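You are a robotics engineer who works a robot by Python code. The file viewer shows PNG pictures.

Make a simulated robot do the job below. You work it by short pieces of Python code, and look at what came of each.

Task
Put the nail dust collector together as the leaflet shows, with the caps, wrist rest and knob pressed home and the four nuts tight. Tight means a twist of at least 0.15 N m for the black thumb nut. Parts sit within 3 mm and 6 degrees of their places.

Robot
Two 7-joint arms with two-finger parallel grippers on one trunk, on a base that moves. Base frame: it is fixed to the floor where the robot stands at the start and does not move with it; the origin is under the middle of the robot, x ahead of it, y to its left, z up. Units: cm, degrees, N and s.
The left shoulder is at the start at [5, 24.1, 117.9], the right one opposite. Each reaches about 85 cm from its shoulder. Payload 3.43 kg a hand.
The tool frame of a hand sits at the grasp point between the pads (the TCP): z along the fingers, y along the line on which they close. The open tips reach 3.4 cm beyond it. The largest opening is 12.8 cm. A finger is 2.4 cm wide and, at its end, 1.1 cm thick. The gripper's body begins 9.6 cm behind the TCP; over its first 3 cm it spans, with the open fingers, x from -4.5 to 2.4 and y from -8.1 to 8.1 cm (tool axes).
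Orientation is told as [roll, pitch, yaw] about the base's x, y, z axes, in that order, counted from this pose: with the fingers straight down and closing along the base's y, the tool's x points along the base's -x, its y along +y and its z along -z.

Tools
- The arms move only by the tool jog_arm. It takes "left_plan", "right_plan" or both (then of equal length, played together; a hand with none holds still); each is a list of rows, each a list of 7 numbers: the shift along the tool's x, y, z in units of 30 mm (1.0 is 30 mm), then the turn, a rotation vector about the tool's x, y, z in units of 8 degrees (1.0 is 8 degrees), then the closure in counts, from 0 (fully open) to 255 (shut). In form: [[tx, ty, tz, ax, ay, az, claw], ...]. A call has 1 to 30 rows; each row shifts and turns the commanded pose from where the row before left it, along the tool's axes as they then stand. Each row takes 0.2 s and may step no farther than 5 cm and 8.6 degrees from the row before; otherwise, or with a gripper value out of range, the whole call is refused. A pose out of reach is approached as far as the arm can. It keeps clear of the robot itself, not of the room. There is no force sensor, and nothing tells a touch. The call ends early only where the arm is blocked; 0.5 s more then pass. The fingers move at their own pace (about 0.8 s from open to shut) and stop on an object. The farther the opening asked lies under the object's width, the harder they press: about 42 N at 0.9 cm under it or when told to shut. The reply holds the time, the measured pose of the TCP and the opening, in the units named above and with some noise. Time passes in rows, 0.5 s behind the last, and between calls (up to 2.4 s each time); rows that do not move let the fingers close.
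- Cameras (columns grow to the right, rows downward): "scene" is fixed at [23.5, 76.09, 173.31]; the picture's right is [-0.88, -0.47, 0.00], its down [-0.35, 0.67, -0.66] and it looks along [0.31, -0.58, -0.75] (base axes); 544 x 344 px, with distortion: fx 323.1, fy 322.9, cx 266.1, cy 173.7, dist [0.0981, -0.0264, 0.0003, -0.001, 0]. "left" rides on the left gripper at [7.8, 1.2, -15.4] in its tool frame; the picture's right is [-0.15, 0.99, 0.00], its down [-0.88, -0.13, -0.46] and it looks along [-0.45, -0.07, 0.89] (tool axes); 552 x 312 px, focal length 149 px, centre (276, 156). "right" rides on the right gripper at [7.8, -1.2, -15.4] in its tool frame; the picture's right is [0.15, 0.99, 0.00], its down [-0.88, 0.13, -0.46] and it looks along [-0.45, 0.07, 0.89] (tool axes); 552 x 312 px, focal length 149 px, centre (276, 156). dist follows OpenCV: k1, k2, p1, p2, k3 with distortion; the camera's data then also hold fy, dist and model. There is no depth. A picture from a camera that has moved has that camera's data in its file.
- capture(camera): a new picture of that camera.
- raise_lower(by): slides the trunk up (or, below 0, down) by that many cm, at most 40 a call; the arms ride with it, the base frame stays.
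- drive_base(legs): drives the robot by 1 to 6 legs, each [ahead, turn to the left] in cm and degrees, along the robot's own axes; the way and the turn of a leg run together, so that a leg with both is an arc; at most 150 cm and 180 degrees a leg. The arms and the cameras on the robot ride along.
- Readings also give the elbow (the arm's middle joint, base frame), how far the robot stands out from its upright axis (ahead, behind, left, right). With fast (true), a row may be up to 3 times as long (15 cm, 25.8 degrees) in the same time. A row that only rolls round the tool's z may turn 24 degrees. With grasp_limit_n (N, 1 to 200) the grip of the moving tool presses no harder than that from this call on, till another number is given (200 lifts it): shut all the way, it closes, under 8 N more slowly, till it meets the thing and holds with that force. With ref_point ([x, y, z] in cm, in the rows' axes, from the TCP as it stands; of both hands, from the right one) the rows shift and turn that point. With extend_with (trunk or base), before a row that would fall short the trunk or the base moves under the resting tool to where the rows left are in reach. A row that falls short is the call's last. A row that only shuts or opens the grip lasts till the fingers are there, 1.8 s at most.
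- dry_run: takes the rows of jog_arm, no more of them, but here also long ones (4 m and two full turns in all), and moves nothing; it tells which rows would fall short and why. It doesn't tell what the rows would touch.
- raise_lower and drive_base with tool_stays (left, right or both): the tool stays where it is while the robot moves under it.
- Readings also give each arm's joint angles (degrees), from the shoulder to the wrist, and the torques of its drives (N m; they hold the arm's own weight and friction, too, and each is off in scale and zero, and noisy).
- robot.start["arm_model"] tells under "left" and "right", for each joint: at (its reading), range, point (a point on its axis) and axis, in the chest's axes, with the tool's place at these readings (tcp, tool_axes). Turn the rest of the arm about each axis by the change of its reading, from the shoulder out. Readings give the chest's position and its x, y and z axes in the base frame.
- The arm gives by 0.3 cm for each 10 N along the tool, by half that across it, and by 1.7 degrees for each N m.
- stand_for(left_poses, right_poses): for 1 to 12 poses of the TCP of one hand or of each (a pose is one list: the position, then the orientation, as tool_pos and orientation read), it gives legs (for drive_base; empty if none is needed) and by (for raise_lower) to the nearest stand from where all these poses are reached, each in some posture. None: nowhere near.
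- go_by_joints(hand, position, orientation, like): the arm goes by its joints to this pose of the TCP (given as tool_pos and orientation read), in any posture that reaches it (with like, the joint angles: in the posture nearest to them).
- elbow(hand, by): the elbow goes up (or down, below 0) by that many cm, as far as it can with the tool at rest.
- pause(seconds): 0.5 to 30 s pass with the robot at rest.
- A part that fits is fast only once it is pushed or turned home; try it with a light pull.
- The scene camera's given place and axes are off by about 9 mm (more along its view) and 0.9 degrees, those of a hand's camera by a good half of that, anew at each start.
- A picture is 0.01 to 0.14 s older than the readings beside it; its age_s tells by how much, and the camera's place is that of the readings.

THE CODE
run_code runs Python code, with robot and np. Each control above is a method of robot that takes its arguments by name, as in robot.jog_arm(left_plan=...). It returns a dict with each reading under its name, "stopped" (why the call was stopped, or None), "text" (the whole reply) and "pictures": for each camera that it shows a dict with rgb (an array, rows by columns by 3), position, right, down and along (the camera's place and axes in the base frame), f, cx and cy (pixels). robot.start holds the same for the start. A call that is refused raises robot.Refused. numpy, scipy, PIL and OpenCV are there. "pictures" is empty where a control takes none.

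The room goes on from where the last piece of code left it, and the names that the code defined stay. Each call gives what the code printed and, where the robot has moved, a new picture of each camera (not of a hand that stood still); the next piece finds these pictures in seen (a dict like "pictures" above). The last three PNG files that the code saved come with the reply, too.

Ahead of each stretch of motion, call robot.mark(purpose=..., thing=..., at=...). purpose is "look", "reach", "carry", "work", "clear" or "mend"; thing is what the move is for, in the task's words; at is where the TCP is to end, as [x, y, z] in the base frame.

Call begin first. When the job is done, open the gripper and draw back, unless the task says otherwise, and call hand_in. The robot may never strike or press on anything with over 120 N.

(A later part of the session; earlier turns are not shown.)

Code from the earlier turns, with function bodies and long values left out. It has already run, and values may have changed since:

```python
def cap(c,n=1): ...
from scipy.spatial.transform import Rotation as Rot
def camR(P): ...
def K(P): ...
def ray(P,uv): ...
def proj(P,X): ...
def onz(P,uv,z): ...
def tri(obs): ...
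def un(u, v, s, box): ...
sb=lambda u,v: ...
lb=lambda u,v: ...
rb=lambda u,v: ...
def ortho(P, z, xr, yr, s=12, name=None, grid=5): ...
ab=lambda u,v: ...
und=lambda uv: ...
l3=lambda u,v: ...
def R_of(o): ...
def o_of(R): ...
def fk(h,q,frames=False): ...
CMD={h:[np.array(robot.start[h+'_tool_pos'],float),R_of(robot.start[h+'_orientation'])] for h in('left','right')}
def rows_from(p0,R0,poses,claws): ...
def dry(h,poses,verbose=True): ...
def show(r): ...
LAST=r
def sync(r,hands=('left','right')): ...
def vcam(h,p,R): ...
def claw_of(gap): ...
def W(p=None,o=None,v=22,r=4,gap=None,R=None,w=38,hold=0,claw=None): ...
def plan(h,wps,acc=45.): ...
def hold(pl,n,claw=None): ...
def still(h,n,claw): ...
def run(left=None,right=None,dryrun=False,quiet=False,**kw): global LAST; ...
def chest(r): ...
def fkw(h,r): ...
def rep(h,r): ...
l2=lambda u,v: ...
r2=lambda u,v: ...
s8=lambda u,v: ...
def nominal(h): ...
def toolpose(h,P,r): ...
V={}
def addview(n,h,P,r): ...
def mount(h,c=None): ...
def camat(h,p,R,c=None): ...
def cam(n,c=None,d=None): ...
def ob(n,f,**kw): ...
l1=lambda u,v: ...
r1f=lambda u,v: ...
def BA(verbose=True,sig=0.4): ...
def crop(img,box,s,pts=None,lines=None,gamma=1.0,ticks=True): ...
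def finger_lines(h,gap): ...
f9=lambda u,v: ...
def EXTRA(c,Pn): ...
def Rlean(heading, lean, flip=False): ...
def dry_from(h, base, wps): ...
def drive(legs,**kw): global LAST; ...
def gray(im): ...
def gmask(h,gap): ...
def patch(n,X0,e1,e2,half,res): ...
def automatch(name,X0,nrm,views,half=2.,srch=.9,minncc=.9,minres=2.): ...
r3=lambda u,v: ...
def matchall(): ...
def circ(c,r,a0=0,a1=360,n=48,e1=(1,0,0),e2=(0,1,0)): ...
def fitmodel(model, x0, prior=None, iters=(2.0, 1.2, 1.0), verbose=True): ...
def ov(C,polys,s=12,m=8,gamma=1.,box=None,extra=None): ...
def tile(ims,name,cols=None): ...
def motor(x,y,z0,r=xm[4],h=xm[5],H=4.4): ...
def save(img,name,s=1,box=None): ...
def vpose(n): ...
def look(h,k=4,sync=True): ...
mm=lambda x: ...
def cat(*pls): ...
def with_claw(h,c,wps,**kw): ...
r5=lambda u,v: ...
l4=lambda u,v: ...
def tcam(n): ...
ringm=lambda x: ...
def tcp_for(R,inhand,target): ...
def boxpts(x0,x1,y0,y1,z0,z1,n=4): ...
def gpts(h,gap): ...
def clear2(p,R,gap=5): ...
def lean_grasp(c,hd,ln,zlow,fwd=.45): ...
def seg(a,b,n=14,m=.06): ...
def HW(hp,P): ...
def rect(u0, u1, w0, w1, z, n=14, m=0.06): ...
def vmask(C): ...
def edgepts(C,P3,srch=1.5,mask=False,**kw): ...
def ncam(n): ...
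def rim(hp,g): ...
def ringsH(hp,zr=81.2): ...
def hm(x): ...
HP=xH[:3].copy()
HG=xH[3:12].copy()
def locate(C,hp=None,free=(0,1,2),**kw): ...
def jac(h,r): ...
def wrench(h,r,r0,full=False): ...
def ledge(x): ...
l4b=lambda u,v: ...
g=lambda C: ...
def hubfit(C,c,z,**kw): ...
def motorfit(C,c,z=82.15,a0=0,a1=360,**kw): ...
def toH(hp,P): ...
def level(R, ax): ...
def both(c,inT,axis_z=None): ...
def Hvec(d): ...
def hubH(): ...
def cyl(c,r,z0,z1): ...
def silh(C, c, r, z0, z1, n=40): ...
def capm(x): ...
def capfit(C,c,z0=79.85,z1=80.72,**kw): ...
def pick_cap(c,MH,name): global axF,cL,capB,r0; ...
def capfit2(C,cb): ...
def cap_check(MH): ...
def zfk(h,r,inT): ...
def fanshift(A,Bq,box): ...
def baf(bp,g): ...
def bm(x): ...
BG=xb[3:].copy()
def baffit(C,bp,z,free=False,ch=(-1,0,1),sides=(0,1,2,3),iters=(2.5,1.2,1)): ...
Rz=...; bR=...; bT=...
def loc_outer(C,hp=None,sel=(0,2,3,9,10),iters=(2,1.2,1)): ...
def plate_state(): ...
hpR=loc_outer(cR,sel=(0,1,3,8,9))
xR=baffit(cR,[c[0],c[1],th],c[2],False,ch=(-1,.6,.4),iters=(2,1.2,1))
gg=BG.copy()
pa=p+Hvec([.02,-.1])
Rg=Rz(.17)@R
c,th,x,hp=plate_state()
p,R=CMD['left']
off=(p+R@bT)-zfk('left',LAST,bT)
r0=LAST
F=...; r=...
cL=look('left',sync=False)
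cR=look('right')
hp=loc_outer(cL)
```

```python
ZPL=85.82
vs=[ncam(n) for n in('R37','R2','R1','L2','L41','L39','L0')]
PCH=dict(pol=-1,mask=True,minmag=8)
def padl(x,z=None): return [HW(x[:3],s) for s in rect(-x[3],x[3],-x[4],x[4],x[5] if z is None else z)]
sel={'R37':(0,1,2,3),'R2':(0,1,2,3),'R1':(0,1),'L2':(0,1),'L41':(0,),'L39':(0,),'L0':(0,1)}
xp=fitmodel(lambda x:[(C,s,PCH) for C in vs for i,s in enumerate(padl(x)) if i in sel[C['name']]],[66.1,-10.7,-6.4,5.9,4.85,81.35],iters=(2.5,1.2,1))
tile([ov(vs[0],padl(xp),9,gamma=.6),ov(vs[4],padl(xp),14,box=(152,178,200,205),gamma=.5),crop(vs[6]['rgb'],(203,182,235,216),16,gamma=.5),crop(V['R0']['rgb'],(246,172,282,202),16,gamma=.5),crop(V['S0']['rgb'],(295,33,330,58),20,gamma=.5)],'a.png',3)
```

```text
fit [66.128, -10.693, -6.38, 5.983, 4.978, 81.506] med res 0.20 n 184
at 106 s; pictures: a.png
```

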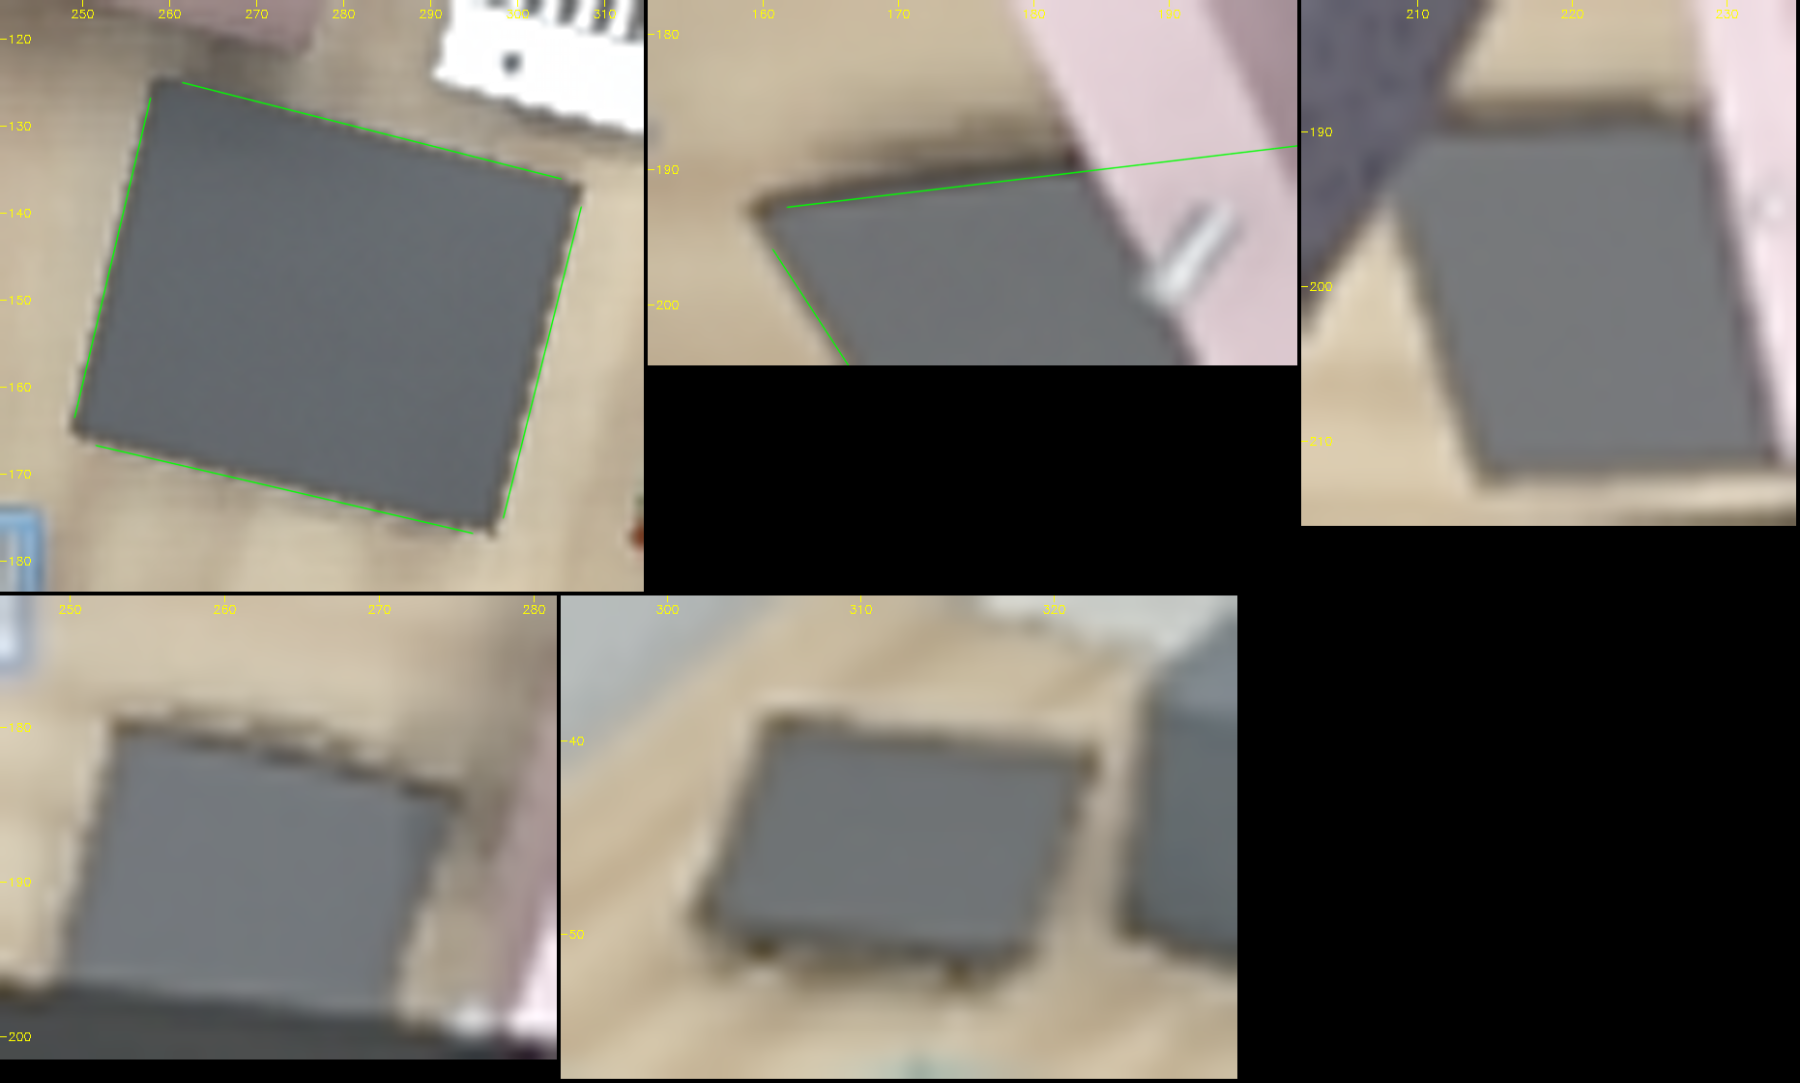

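```python
PD=xp.copy();p,R=CMD['left'];p=p+[0,0,.2]
robot.mark(purpose='clear',thing='grey fan plate (the right hand reaches for the near black pad)',at=[57,33,100])
pl=cat(([(p,R)]*2,[claw_of(3.4)]*2))
CMD['left'][0]=CMD['left'][0];old=CMD['left'];CMD['left']=[p,R]
pl=cat(pl,with_claw('left',claw_of(3.4),[W(p+[0,0,8],v=14,r=4),W([57,33,100],[0,0,10],gap=12.8)]));CMD['left']=old
gpt=HW(PD[:3],[0,3.55,80.9+3.4]);Rg=R_of([0,0,PD[2]-90])
pr=plan('right',[W(gpt+[0,0,5],R=Rg,v=12,r=1),W(gpt+[0,0,1.6],v=6)])
d=run(left=pl,right=pr,dryrun=True)
if 'every row' in d['text']:
    r=run(left=pl,right=pr);cL=look('left');cR=look('right')
    x=fitmodel(lambda x:[(cR,s,PCH) for s in padl(x,PD[5])],PD[:5],iters=(3,1.5,1))
    tile([ov(cR,padl(x,PD[5]),8,gamma=.6,m=16)],'a.png')
```

```text
12 rows; every row is in reach
left t 108.4 cmd [ 57.  33. 100.] [ 0.  0. 10.] | meas-cmd [-0.05  0.14 -0.06] [0.0, -0.1, 9.9] | fk-cmd [0.03 0.19 0.  ] [-0.  -0.1  9.9] gap 12.79
   q [109.9, 65.0, -100.9, 124.4, 100.9, -91.2, 58.6] tq [9.48, -2.53, 5.55, -0.94, 0.0, -0.15, 0.07] elbow [35.85, 54.3, 122.7] chest [25.84, 0.51, 117.85]
right t 108.4 cmd [66.52 -7.17 85.9 ] [  0.    0.  -96.4] | meas-cmd [ 0.25  0.08 -0.22] [-0.2, 0.0, -96.0] | fk-cmd [ 0.22  0.18 -0.17] [ -0.1  -0.  -96. ] gap 12.81
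   q [88.7, 39.3, -104.9, 114.5, -97.5, 76.2, 2.3] tq [12.04, 0.04, 6.19, 0.52, -0.01, 0.09, 0.09] elbow [62.98, -35.91, 116.42] chest [25.84, 0.51, 117.85]
view L42
view R38
fit [66.135, -10.721, -6.425, 6.018, 5.037] med res 0.10 n 51
at 108 s; pictures: scene, right, left, a.png
```

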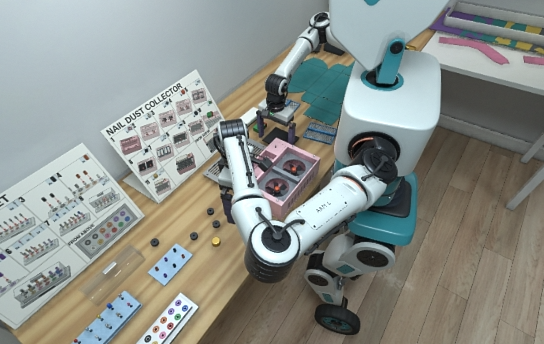

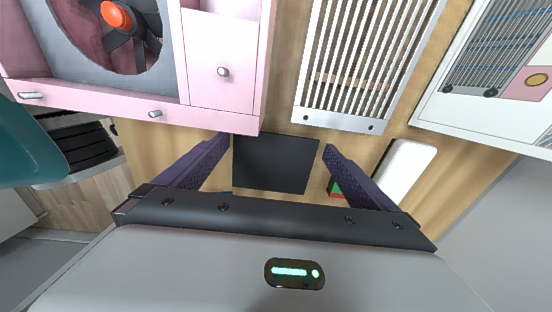

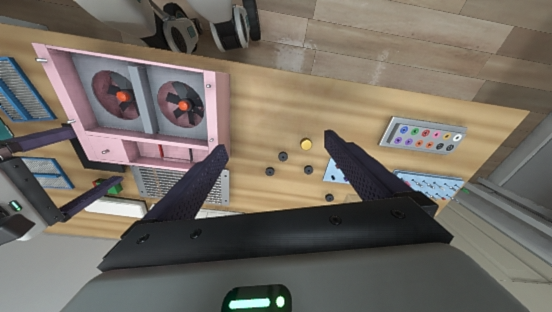

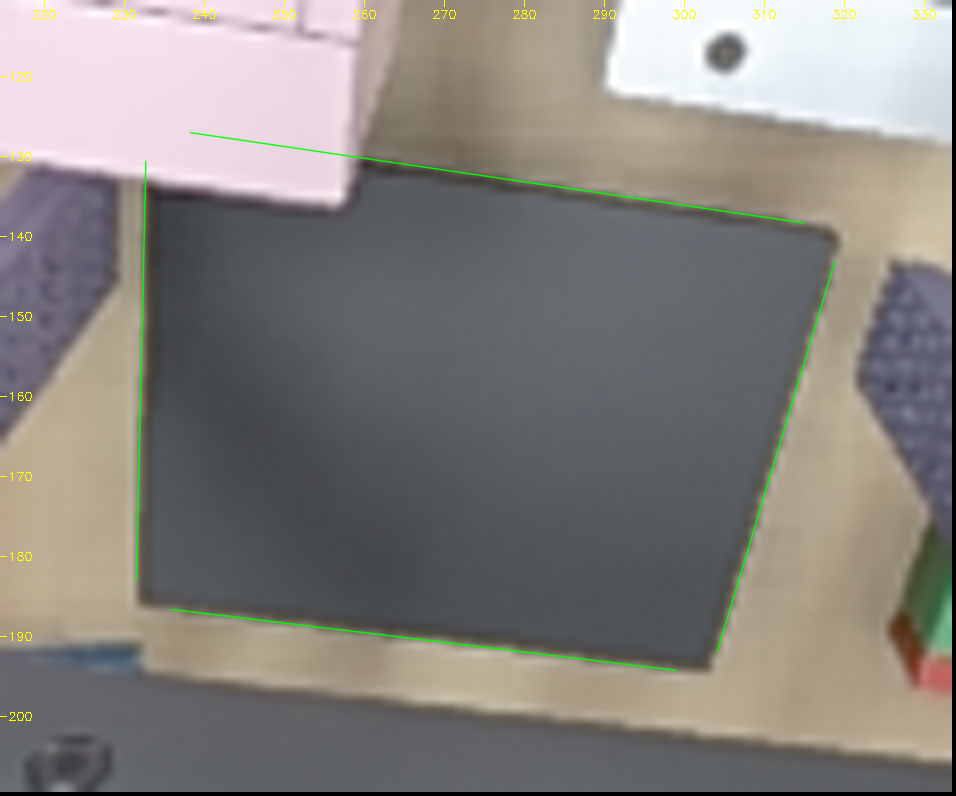

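```python
PD[:3]=[x[0]-.01,x[1]-.06,x[2]];PD[3:5]=[6.0,4.98];r0=LAST
gpt=HW(PD[:3],[0,3.55,84.35]);Rg=R_of([0,0,PD[2]-90])
r=run(right=plan('right',[W(gpt+[0,0,1.0],R=Rg,v=2.5,r=0),W(gpt,v=2.5)]));print('force',wrench('right',r,r0));cR=look('right')
def padfit(C,pd,z,sides=(0,1,2),iters=(2.5,1.2,1)):
    return fitmodel(lambda x:[(C,s,dict(PCH,mask=False)) for i,s in enumerate([HW(x[:3],q) for q in rect(-x[3],x[3],-4.98,4.98,z,m=.3)]) if i in sides],list(pd[:3])+[6.0],iters=iters)
x=padfit(cR,PD,PD[5],(0,1,3));p,R=CMD['right'];o=R.T@(np.array([x[0],x[1],PD[5]])-p);print('pad centre in tool',o,x[2]-90-o_of(R)[2])
if abs(o[1])<.3 and abs(o[2]-2.85)<.25:
    pg=p+R@[0,o[1],0]
    r=run(right=([(pg,R)]*2,[claw_of(12.2),claw_of(11.55)]));cR=look('right')
tile([ov(cR,padl([*x[:3],6,4.98,PD[5]]),8,gamma=.6,m=16)],'a.png')
```

```text
right t 109.5 cmd [66.52 -7.25 84.35] [  0.    0.  -96.4] | meas-cmd [-0.02  0.1   0.01] [-0.1, -0.1, -96.5] | fk-cmd [-0.04  0.13  0.03] [ -0.1  -0.1 -96.5] gap 12.81
   q [87.2, 39.2, -105.8, 114.3, -99.3, 75.1, 3.1] tq [11.57, 0.08, 6.08, 0.67, -0.07, 0.03, 0.12] elbow [63.03, -35.79, 115.67] chest [25.84, 0.52, 117.85]
force [-0.09 -0.29  1.15]
view R39
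fit [66.091, -10.625, -6.661, 5.963] med res 0.10 n 42
pad centre in tool [-3.49 -0.03  2.85] -0.15144024540080636
right t 110.7 cmd [66.49 -7.15 84.35] [ -0.1  -0.1 -96.5] | meas-cmd [-0.1  -0.02  0.1 ] [-0.1, -0.1, -96.5] | fk-cmd [-0.04 -0.06  0.04] [ -0.1  -0.1 -96.4] gap 11.9
   q [87.2, 39.4, -105.8, 114.5, -99.4, 75.1, 3.1] tq [11.53, 0.54, 6.16, 0.64, -0.01, 0.08, 0.08] elbow [63.07, -36.19, 115.71] chest [25.84, 0.52, 117.85]
view R40
at 111 s; pictures: scene, right, a.png
```

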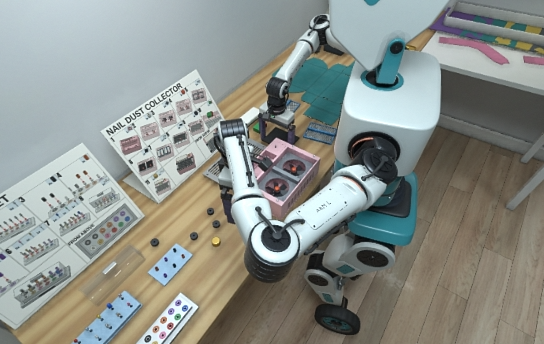

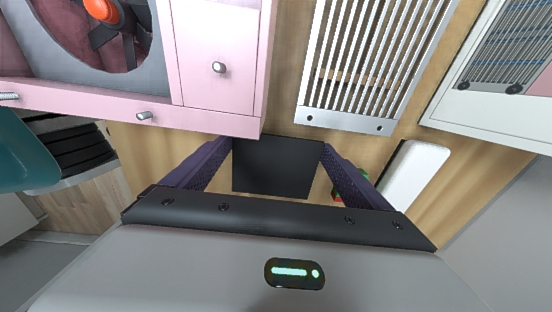

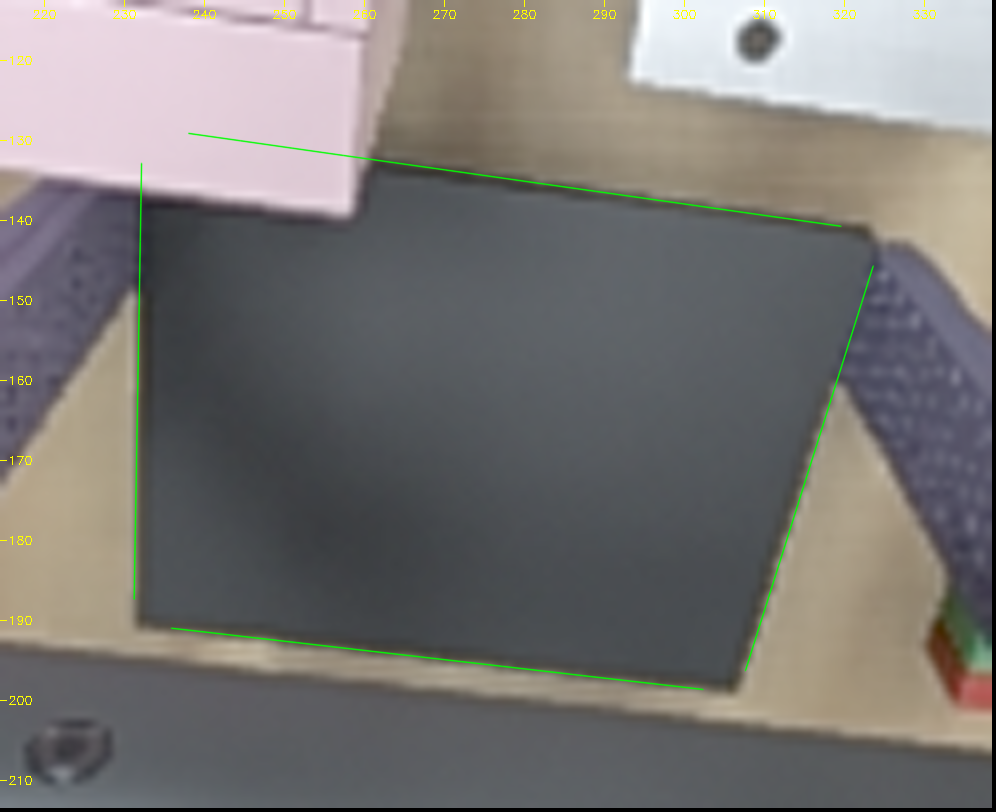

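```python
def Rx(a): return Rot.from_euler('x',a,degrees=True).as_matrix()
x=padfit(cR,x,PD[5],(0,1,3),iters=(1.5,1));p,R=CMD['right']
pT=R.T@(np.array([x[0],x[1],PD[5]])-p);pR=R.T@Rz(x[2]);print(pT)
HP=(HP+loc_outer(ncam('L42'),sel=(0,1,3)))/2;print(HP)
TH=.42
def pad_tcp(hp,side,tilt,wlow,zlow,du=0):
    # side=-1: the end toward -w is the low one
    Rp=Rz(hp[2])@Rx(-side*tilt);low=np.array([0,side*4.98,-TH]);c=HW(hp,[du,wlow,zlow])-Rp@low
    Rt=Rp@pR.T;return c-Rt@pT,Rt
pt,Rt=pad_tcp(HP,-1,22,-11.02+.7,88.52+.5);pf,_=pad_tcp(HP,-1,22,-11.02+.25,ZPL+.12);print(pt,pf,o_of(Rt))
robot.mark(purpose='carry',thing='near black pad',at=list(pf))
pr=plan('right',[W(p+[0,0,12],v=12,r=3),W(pt+[0,0,3],R=Rt,v=14,r=1.5),W(pt,v=5)])
for q,Q in pr[0]:
    lo=q+Q@(pT+pR@[0,-4.98,-TH]);print(np.r_[toH(HP,lo),lo[2]].round(1),end=' ')
d=run(right=pr,dryrun=True)
if 'every row' in d['text']:
    r0=run(right=hold(pr,1));cR=look('right');cL=look('left')
    def padnow(h,T=None,Rr=None):
        p,R=CMD[h];return p+R@(pT if T is None else T),R@(pR if Rr is None else Rr)
    def padedges(c,Rp,z=0,m=.06): return [c+s@Rp.T for s in rect(-6,6,-4.98,4.98,z,m=m)]
    c,Rp=padnow('right')
    tile([ov(cR,padedges(c,Rp),6,box=(200,60,390,215),gamma=.7,extra=[q for q,o in rim(HP,HG)]),ov(cL,padedges(c,Rp),7,gamma=.7,m=14)],'a.png')
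```

```text
fit [66.066, -10.678, -6.343, 5.998] med res 0.09 n 42
[-3.51  0.03  2.89]
housing shift [-0.05  0.18 -0.  ]
[53.7  10.45 -6.39]
[53.28  6.79 95.27] [53.23  6.35 92.19] [ -0.11  21.93 -96.53]
[ 14.6 -24.6  81.9] [ 14.6 -24.6  84.1] [ 14.6 -24.6  86.4] [ 14.6 -24.6  88.7] [ 14.6 -24.5  91. ] [ 13.6 -23.6  92.7] [ 11.6 -21.7  92.8] [  9.5 -19.7  92.6] [  7.5 -17.8  92.5] [  5.4 -15.8  92.3] [  3.4 -13.7  92.2] [  1.4 -11.7  92.1] [  0.2 -10.5  91.6] [ -0.  -10.3  90.7] [ -0.  -10.3  89.7] [ -0.  -10.3  89. ] 16 rows; every row is in reach
right t 114.3 cmd [53.28  6.79 95.27] [ -0.1  21.9 -96.5] | meas-cmd [ 0.11 -0.05 -0.12] [-0.3, 21.8, -96.5] | fk-cmd [ 0.17 -0.04 -0.1 ] [ -0.3  21.8 -96.5] gap 11.9
   q [94.4, 26.1, -95.1, 135.1, -102.6, 67.3, 38.5] tq [10.04, 0.8, 5.9, -0.11, -0.19, -0.31, 0.06] elbow [65.2, -29.26, 119.55] chest [25.86, 0.46, 117.67]
view R41
view L43
at 114 s; pictures: scene, right, a.png
```

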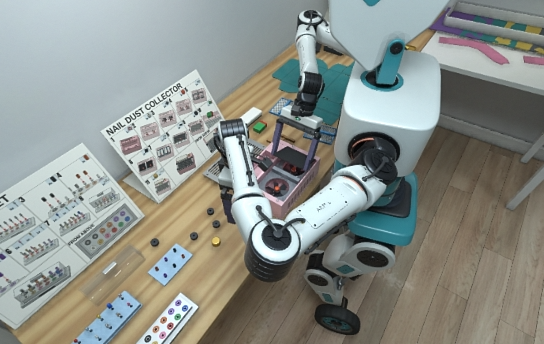

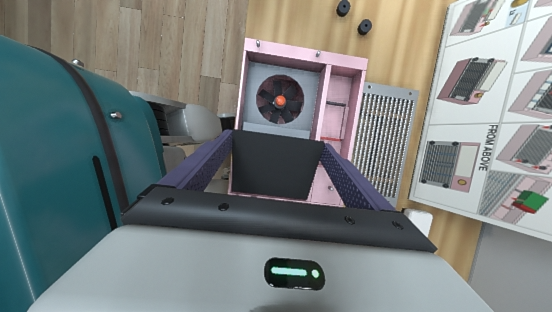

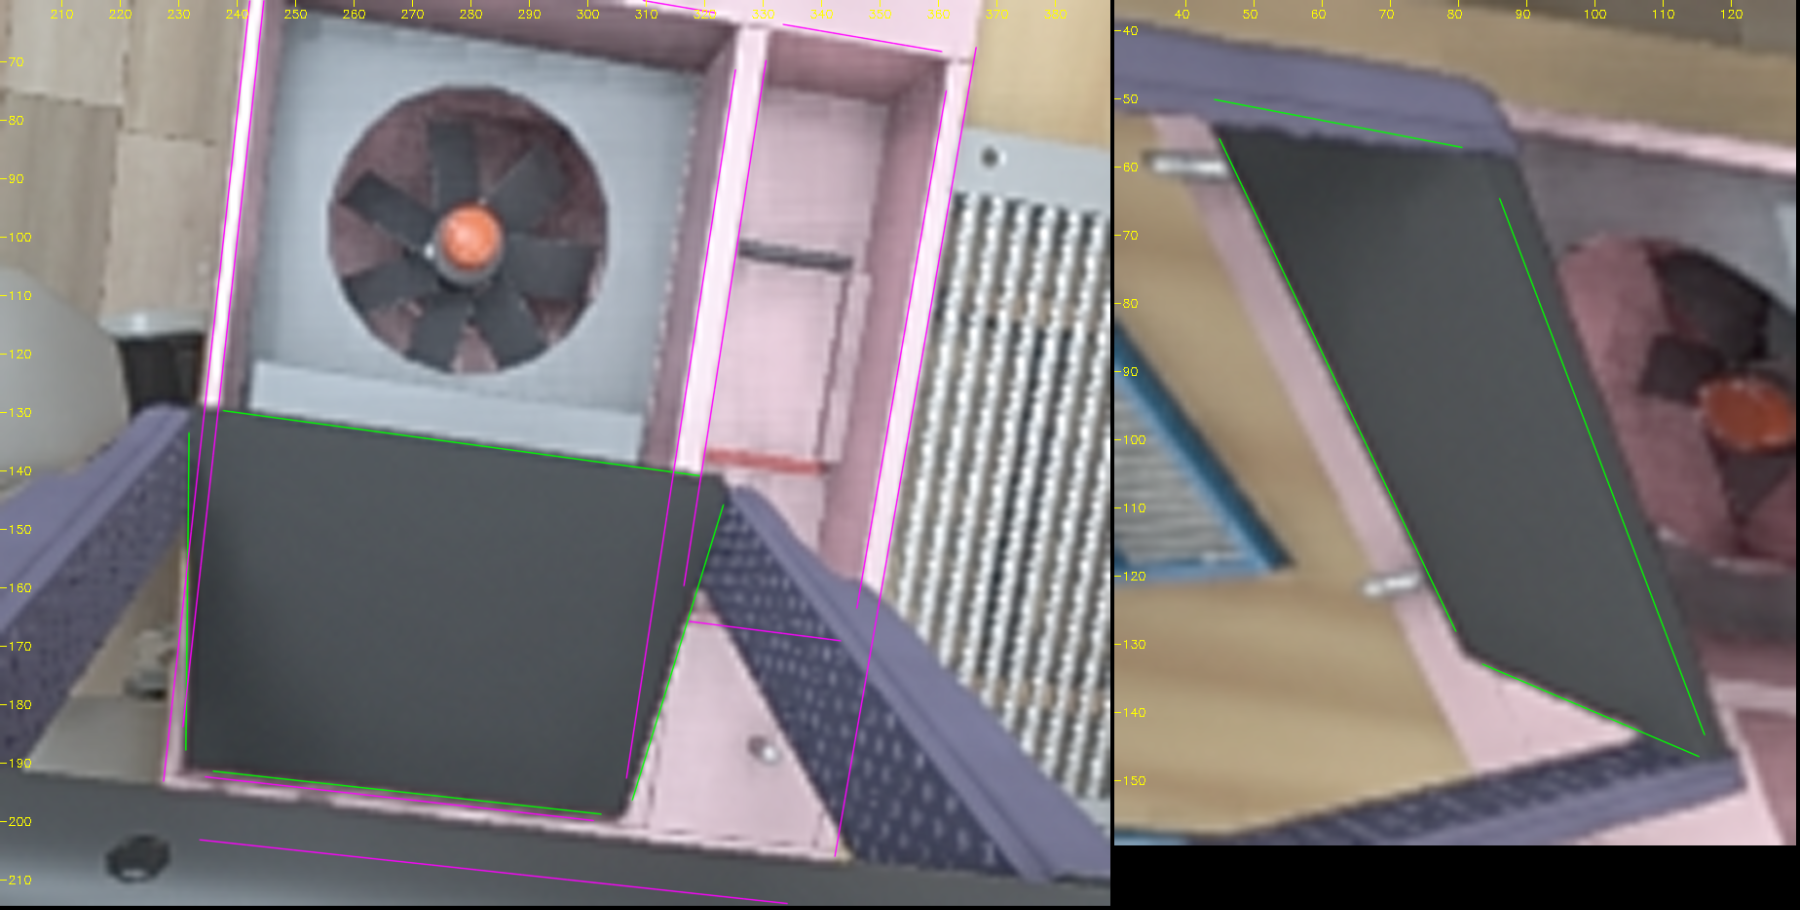

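```python
def loc_part(C,wmin=-13,wmax=13,hp=None,sel=range(12),iters=(2,1.2,1)):
    hp=HP if hp is None else hp;keep=[]
    for P,op in rim(hp,HG):
        w=np.array([toH(hp,q)[1] for q in P]);keep.append((w>wmin)&(w<wmax))
    x=fitmodel(lambda x:[(C,P[k],dict(op,mask=True,minmag=6)) for i,((P,op),k) in enumerate(zip(rim(x[:3],HG),keep)) if k.sum()>2 and i in sel],hp,iters=iters,verbose=False,prior=[1,1,.5]);print('housing shift',x-hp);return x
hp=loc_part(cR,wmin=0)
def pad_report(h,hp,side):
    c,Rp=padnow(h);lo=[c+Rp@[u,side*4.98,-TH] for u in(-6,6)];hi=[c+Rp@[u,-side*4.98,-TH] for u in(-6,6)]
    print('low corners',[np.r_[toH(hp,q),q[2]] for q in lo],'high',[np.r_[toH(hp,q),q[2]] for q in hi])
    p,R=CMD[h];print('lowest finger corner',min((p+R@[a,b,3.4])[2] for a in(-1.15,1.15) for b in(-6,6)))
pad_report('right',hp,-1)
p1,Rt=pad_tcp(hp,-1,22,-11.02+.55,88.7);p2,_=pad_tcp(hp,-1,22,-11.02+.45,87.6)
r=run(right=plan('right',[W(p1,R=Rt,v=2,r=0),W(p2,v=2.5)]));print('force',wrench('right',r,r0));cR=look('right');cL=look('left')
hp=loc_part(cR,wmin=0);pad_report('right',hp,-1);c,Rp=padnow('right')
tile([ov(cR,padedges(c,Rp),6,box=(200,90,390,215),gamma=.7),ov(cL,padedges(c,Rp),6,gamma=.7,m=14)],'a.png')
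```

```text
housing shift [-0.03 -0.17  0.19]
low corners [array([ -5.87, -10.2 ,  88.95]), array([  6.13, -10.22,  88.91])] high [array([-5.84, -0.95, 92.66]), array([ 6.16, -0.98, 92.62])]
lowest finger corner 91.55178435816407
right t 115.6 cmd [53.23  6.38 93.85] [ -0.1  21.9 -96.3] | meas-cmd [ 0.03 -0.24  0.12] [0.2, 22.0, -96.4] | fk-cmd [ 0.05 -0.05  0.13] [  0.2  22.  -96.4] gap 11.9
   q [93.4, 26.9, -97.9, 136.4, -106.6, 66.0, 39.7] tq [9.57, -0.29, 5.53, -0.1, -0.36, -0.31, 0.08] elbow [65.52, -29.53, 119.1] chest [25.82, 0.6, 117.96]
force [-0.22 -1.55  2.48]
view R42
view L44
housing shift [-0.02 -0.09  0.05]
low corners [array([ -5.91, -10.76,  87.71]), array([  6.09, -10.77,  87.77])] high [array([-5.91, -1.53, 91.46]), array([ 6.09, -1.54, 91.51])]
lowest finger corner 90.40137872571536
at 116 s; pictures: scene, right, a.png
```

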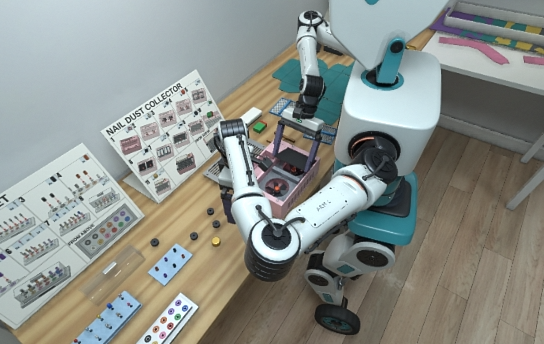

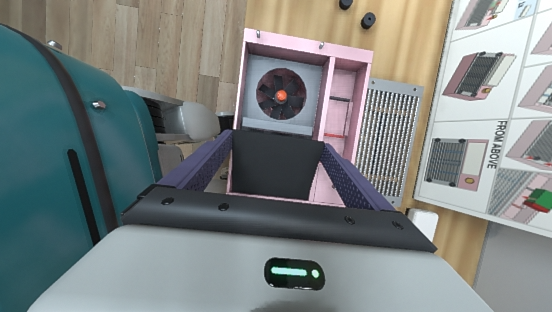

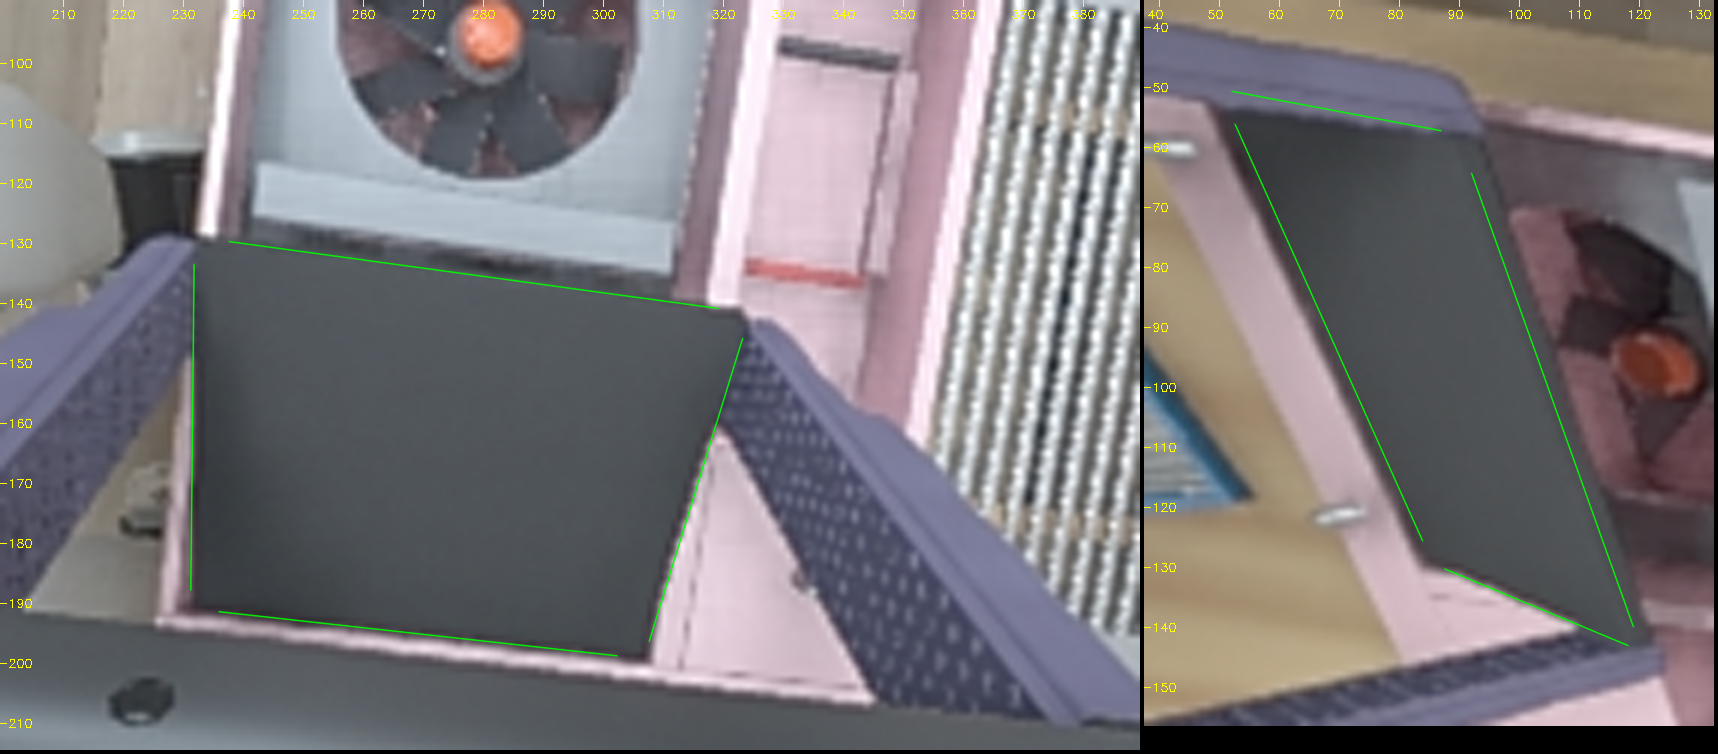

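```python
p,R=CMD['right']
r=run(right=plan('right',[W(p+Hvec([-.07,.02])+[0,0,-1.75],v=2)]));F=wrench('right',r,r0);print('force',F);cR=look('right')
hp=loc_part(cR,wmin=0);pad_report('right',hp,-1);c,Rp=padnow('right');a=ov(cR,padedges(c,Rp),5,box=(200,90,390,215),gamma=.7)
lo=c+Rp@[0,-4.98,-TH];w=toH(hp,lo)
if abs(w[0])<.2 and -11<w[1]<-10.6 and lo[2]<86.3:
    robot.mark(purpose='clear',thing='near black pad',at=list(CMD['right'][0]))
    r=run(right=still('right',2,0));cR=look('right');cL=look('left')
    flat=[HW(hp,s) for s in rect(-6,6,-10.84,-.88,ZPL+TH)]
    tile([a,ov(cR,flat,5,box=(200,90,390,215),gamma=.7),ov(cL,flat,6,gamma=.7,m=14)],'a.png',2)
else: save(a,'a.png')
```

```text
right t 116.7 cmd [53.22  6.28 92.25] [  0.2  22.  -96.4] | meas-cmd [-0.07 -0.04 -0.04] [0.0, 22.0, -96.4] | fk-cmd [-0.1   0.08  0.09] [  0.1  22.  -96.3] gap 11.9
   q [91.2, 26.5, -99.9, 136.1, -110.2, 65.4, 40.2] tq [9.45, 0.62, 5.42, 0.39, -0.27, -0.29, 0.12] elbow [65.51, -29.29, 118.29] chest [25.82, 0.59, 117.96]
force [ 0.19 -0.56  1.68]
view R43
housing shift [-0.14 -0.17  0.18]
low corners [array([ -5.98, -10.65,  86.03]), array([  6.02, -10.66,  86.05])] high [array([-5.98, -1.42, 89.77]), array([ 6.02, -1.43, 89.79])]
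lowest finger corner 88.71168053992898
right t 117.7 cmd [53.13  6.28 92.3 ] [  0.   22.  -96.4] | meas-cmd [ 0.02 -0.05 -0.1 ] [-0.1, 22.0, -96.4] | fk-cmd [-0.05  0.07  0.  ] [  0.   22.  -96.2] gap 12.81
   q [91.1, 26.5, -99.9, 136.1, -110.2, 65.4, 40.1] tq [9.94, -0.16, 5.62, 0.52, -0.25, -0.26, 0.08] elbow [65.51, -29.29, 118.29] chest [25.82, 0.59, 117.96]
view R44
view L45
at 118 s; pictures: scene, right, a.png
```

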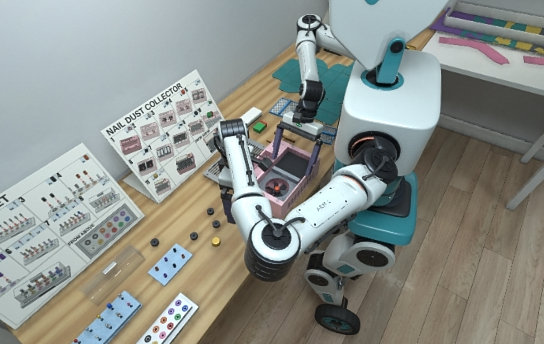

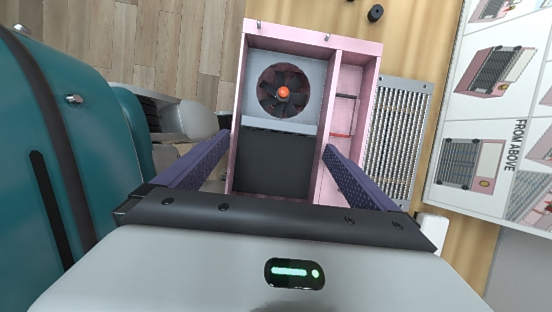

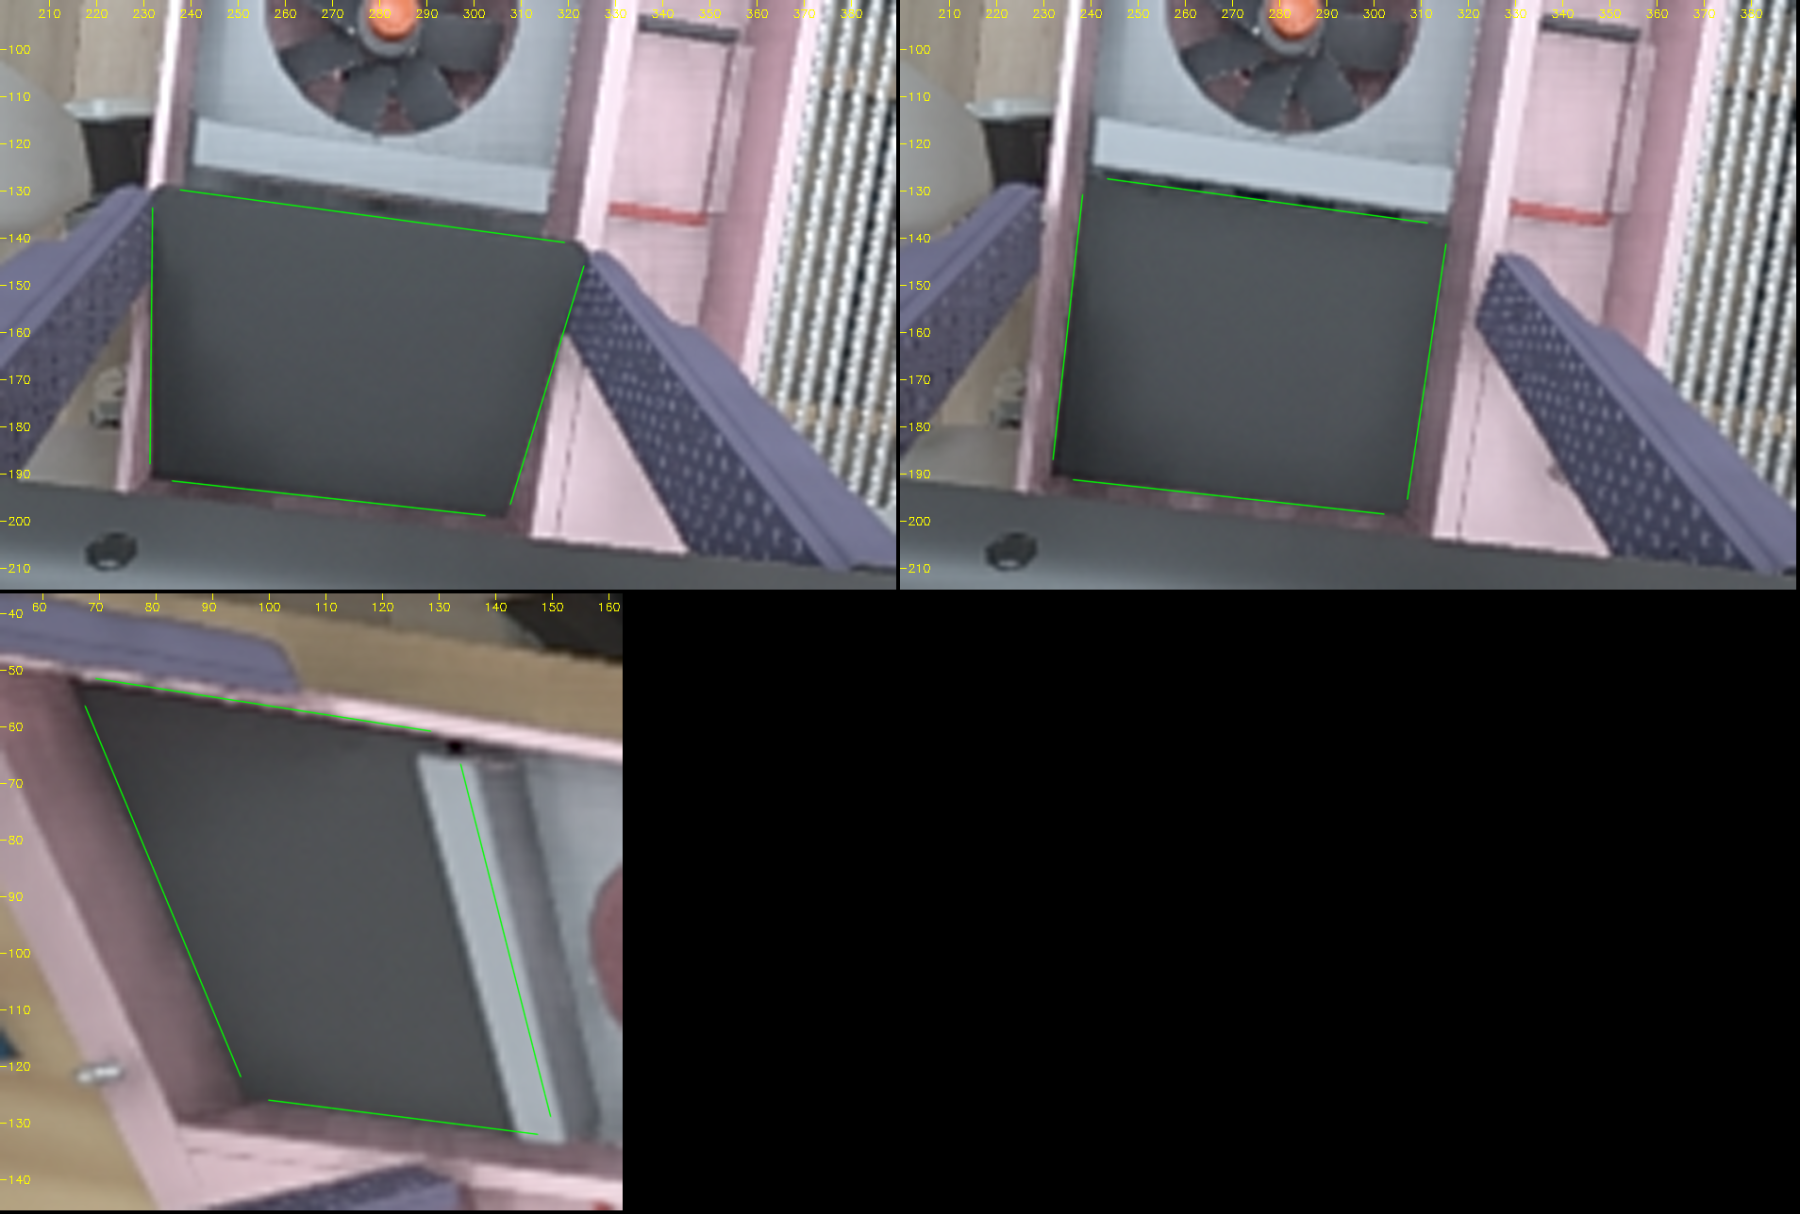

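```python
cS=cam('S0');s5=lambda u,v:un(u,v,5,(290,130))
for z in(10,12): print('wheel hub',onz(cS,s5(240,985),z),'tyre low',onz(cS,s5(300,1048),1))
print('hip',[onz(cS,s5(*q),z) for q,z in(((345,510),74),((620,615),74),((600,560),80),((350,470),80))],'thigh',onz(cS,s5(437,655),62))
print('second table',onz(cS,l3(1258,180),80),onz(cam('L0'),l3(375,316),0),onz(cS,l3(1163,472),0))
def simdrive(b,legs,n=24):
    out=[];x,y,h=b
    for a,t in legs:
        for i in range(n):
            hm=np.radians(h+t/n/2);x+=a/n*np.cos(hm);y+=a/n*np.sin(hm);h+=t/n;out.append((x,y,h))
    return out
def clearance(path):
    hip=np.array([[3,19],[-28,19],[12,10],[3,-19],[-28,-19],[12,-10]]);low=np.array([[x,y] for x in(-12,0,12) for y in(-30,30)]+[[17,17],[17,-17]])
    e=99;l=99
    for x,y,h in path:
        Q=Rz(h)[:2,:2];A=hip@Q.T+[x,y];Bq=low@Q.T+[x,y]
        e=min(e,((43.9+.112*A[:,1]-A[:,0])*.994).min());l=min(l,np.linalg.norm(Bq-[48.4,-25.2],axis=1).min()-3)
    return round(e,1),round(l,1)
b0=LAST['robot x, y, heading']
for legs in([[-15,-113],[70,22]],[[-16,-113],[68,22]],[[-17,-112],[69,22]]):
    P=simdrive(b0,legs);x,y,h=P[-1];sh=Rz(h)[:2,:2]@[5,24.1]+[x,y];print(legs,np.round(P[-1],1),clearance(P),'reach',np.linalg.norm(sh-[88.5,-84.6]).round(1))
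p,R=CMD['right']
robot.mark(purpose='clear',thing='near black pad',at=[64,-20,101])
pr=plan('right',[W(p+[0,-1,7],v=12,r=4),W([64,-20,101],[0,0,-92],gap=4)])
d=run(right=pr,dryrun=True)
if 'every row' in d['text']: r=run(right=pr);cR=look('right')
```

```text
wheel hub [18.55 22.27 10.  ] tyre low [11.49 21.67  1.  ]
wheel hub [18.61 22.94 12.  ] tyre low [11.49 21.67  1.  ]
hip [array([24.44, 11.61, 74.  ]), array([ 6.63, 10.68, 74.  ]), array([ 9.47, 11.48, 80.  ]), array([25.  , 12.51, 80.  ])] thigh [15.2  12.06 62.  ]
second table [ 30.22 -97.44  80.  ] [  27.87 -106.36    0.  ] [  27.14 -106.83    0.  ]
[[-15, -113], [70, 22]] [ 14.9 -60.  -80.9] (np.float64(3.0), np.float64(2.7)) reach 54.3
[[-16, -113], [68, 22]] [ 14.4 -57.4 -80.9] (np.float64(3.8), np.float64(3.2)) reach 56.0
[[-17, -112], [69, 22]] [ 14.9 -57.8 -79.9] (np.float64(3.3), np.float64(3.4)) reach 55.5
12 rows; every row is in reach
right t 120.5 cmd [ 64. -20. 101.] [  0.   0. -92.] | meas-cmd [ 0.01 -0.21  0.36] [0.3, 0.1, -92.1] | fk-cmd [-0.03 -0.06  0.36] [  0.4   0.1 -92.1] gap 3.97
   q [103.1, 68.4, -89.4, 129.2, -78.5, 96.6, -16.4] tq [8.6, -2.03, 5.72, -1.19, -0.11, 0.14, 0.13] elbow [52.58, -47.99, 120.89] chest [25.81, 0.6, 117.96]
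view R45
at 121 s; pictures: scene, right
```

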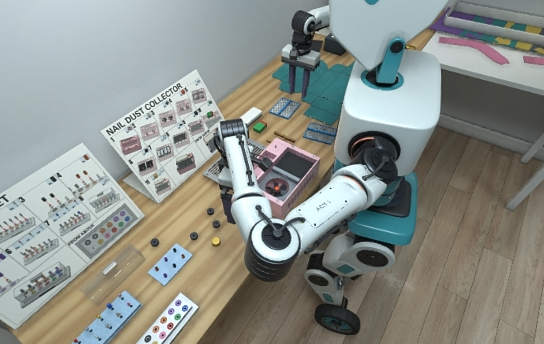

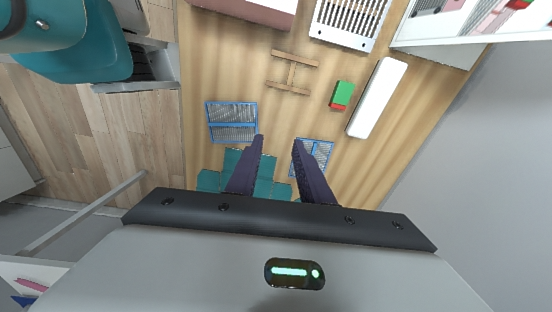

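```python
robot.mark(purpose='reach',thing='far black pad',at=[88.5,-84.6,84.4])
r=drive([[-15,-113],[70,22]]);cL=look('left');cSc=look('scene',2)
save(crop(cL['rgb'],(250,0,552,240),5),'a.png')
```

```text
None [15.93, -60.22, -79.9] [15.78, -60.44, 117.39] [0.1789, -0.9839, -0.0003] [41.0, 28.0, 57.8, 58.2]
left t 129.3 cmd [ 48.52 -91.47  99.93] [ -0.1  -0.2 -79.3] | meas-cmd [ 0.    0.13 -0.12] [0.0, -0.1, -79.2] | fk-cmd [0.08 0.05 0.  ] [ -0.1  -0.2 -79.3] gap 12.79
   q [112.2, 64.9, -102.7, 124.4, 101.8, -90.8, 59.0] tq [8.92, -2.37, 5.42, -0.82, 0.03, -0.06, 0.01] elbow [69.43, -69.97, 122.82] chest [15.78, -60.44, 117.39]
right t 129.3 cmd [ -4.65 -98.74 101.18] [  0.3   0.1 178.2] | meas-cmd [0.01 0.06 0.04] [0.4, 0.0, 178.3] | fk-cmd [0.1  0.02 0.03] [  0.4   0.  178.2] gap 3.97
   q [107.8, 67.9, -93.8, 128.9, -77.2, 95.5, -16.5] tq [8.18, -1.62, 5.58, -1.12, 0.0, 0.07, 0.1] elbow [-32.16, -87.1, 121.28] chest [15.78, -60.44, 117.39]
view L46
view S3
at 129 s; pictures: scene, right, left, a.png
```

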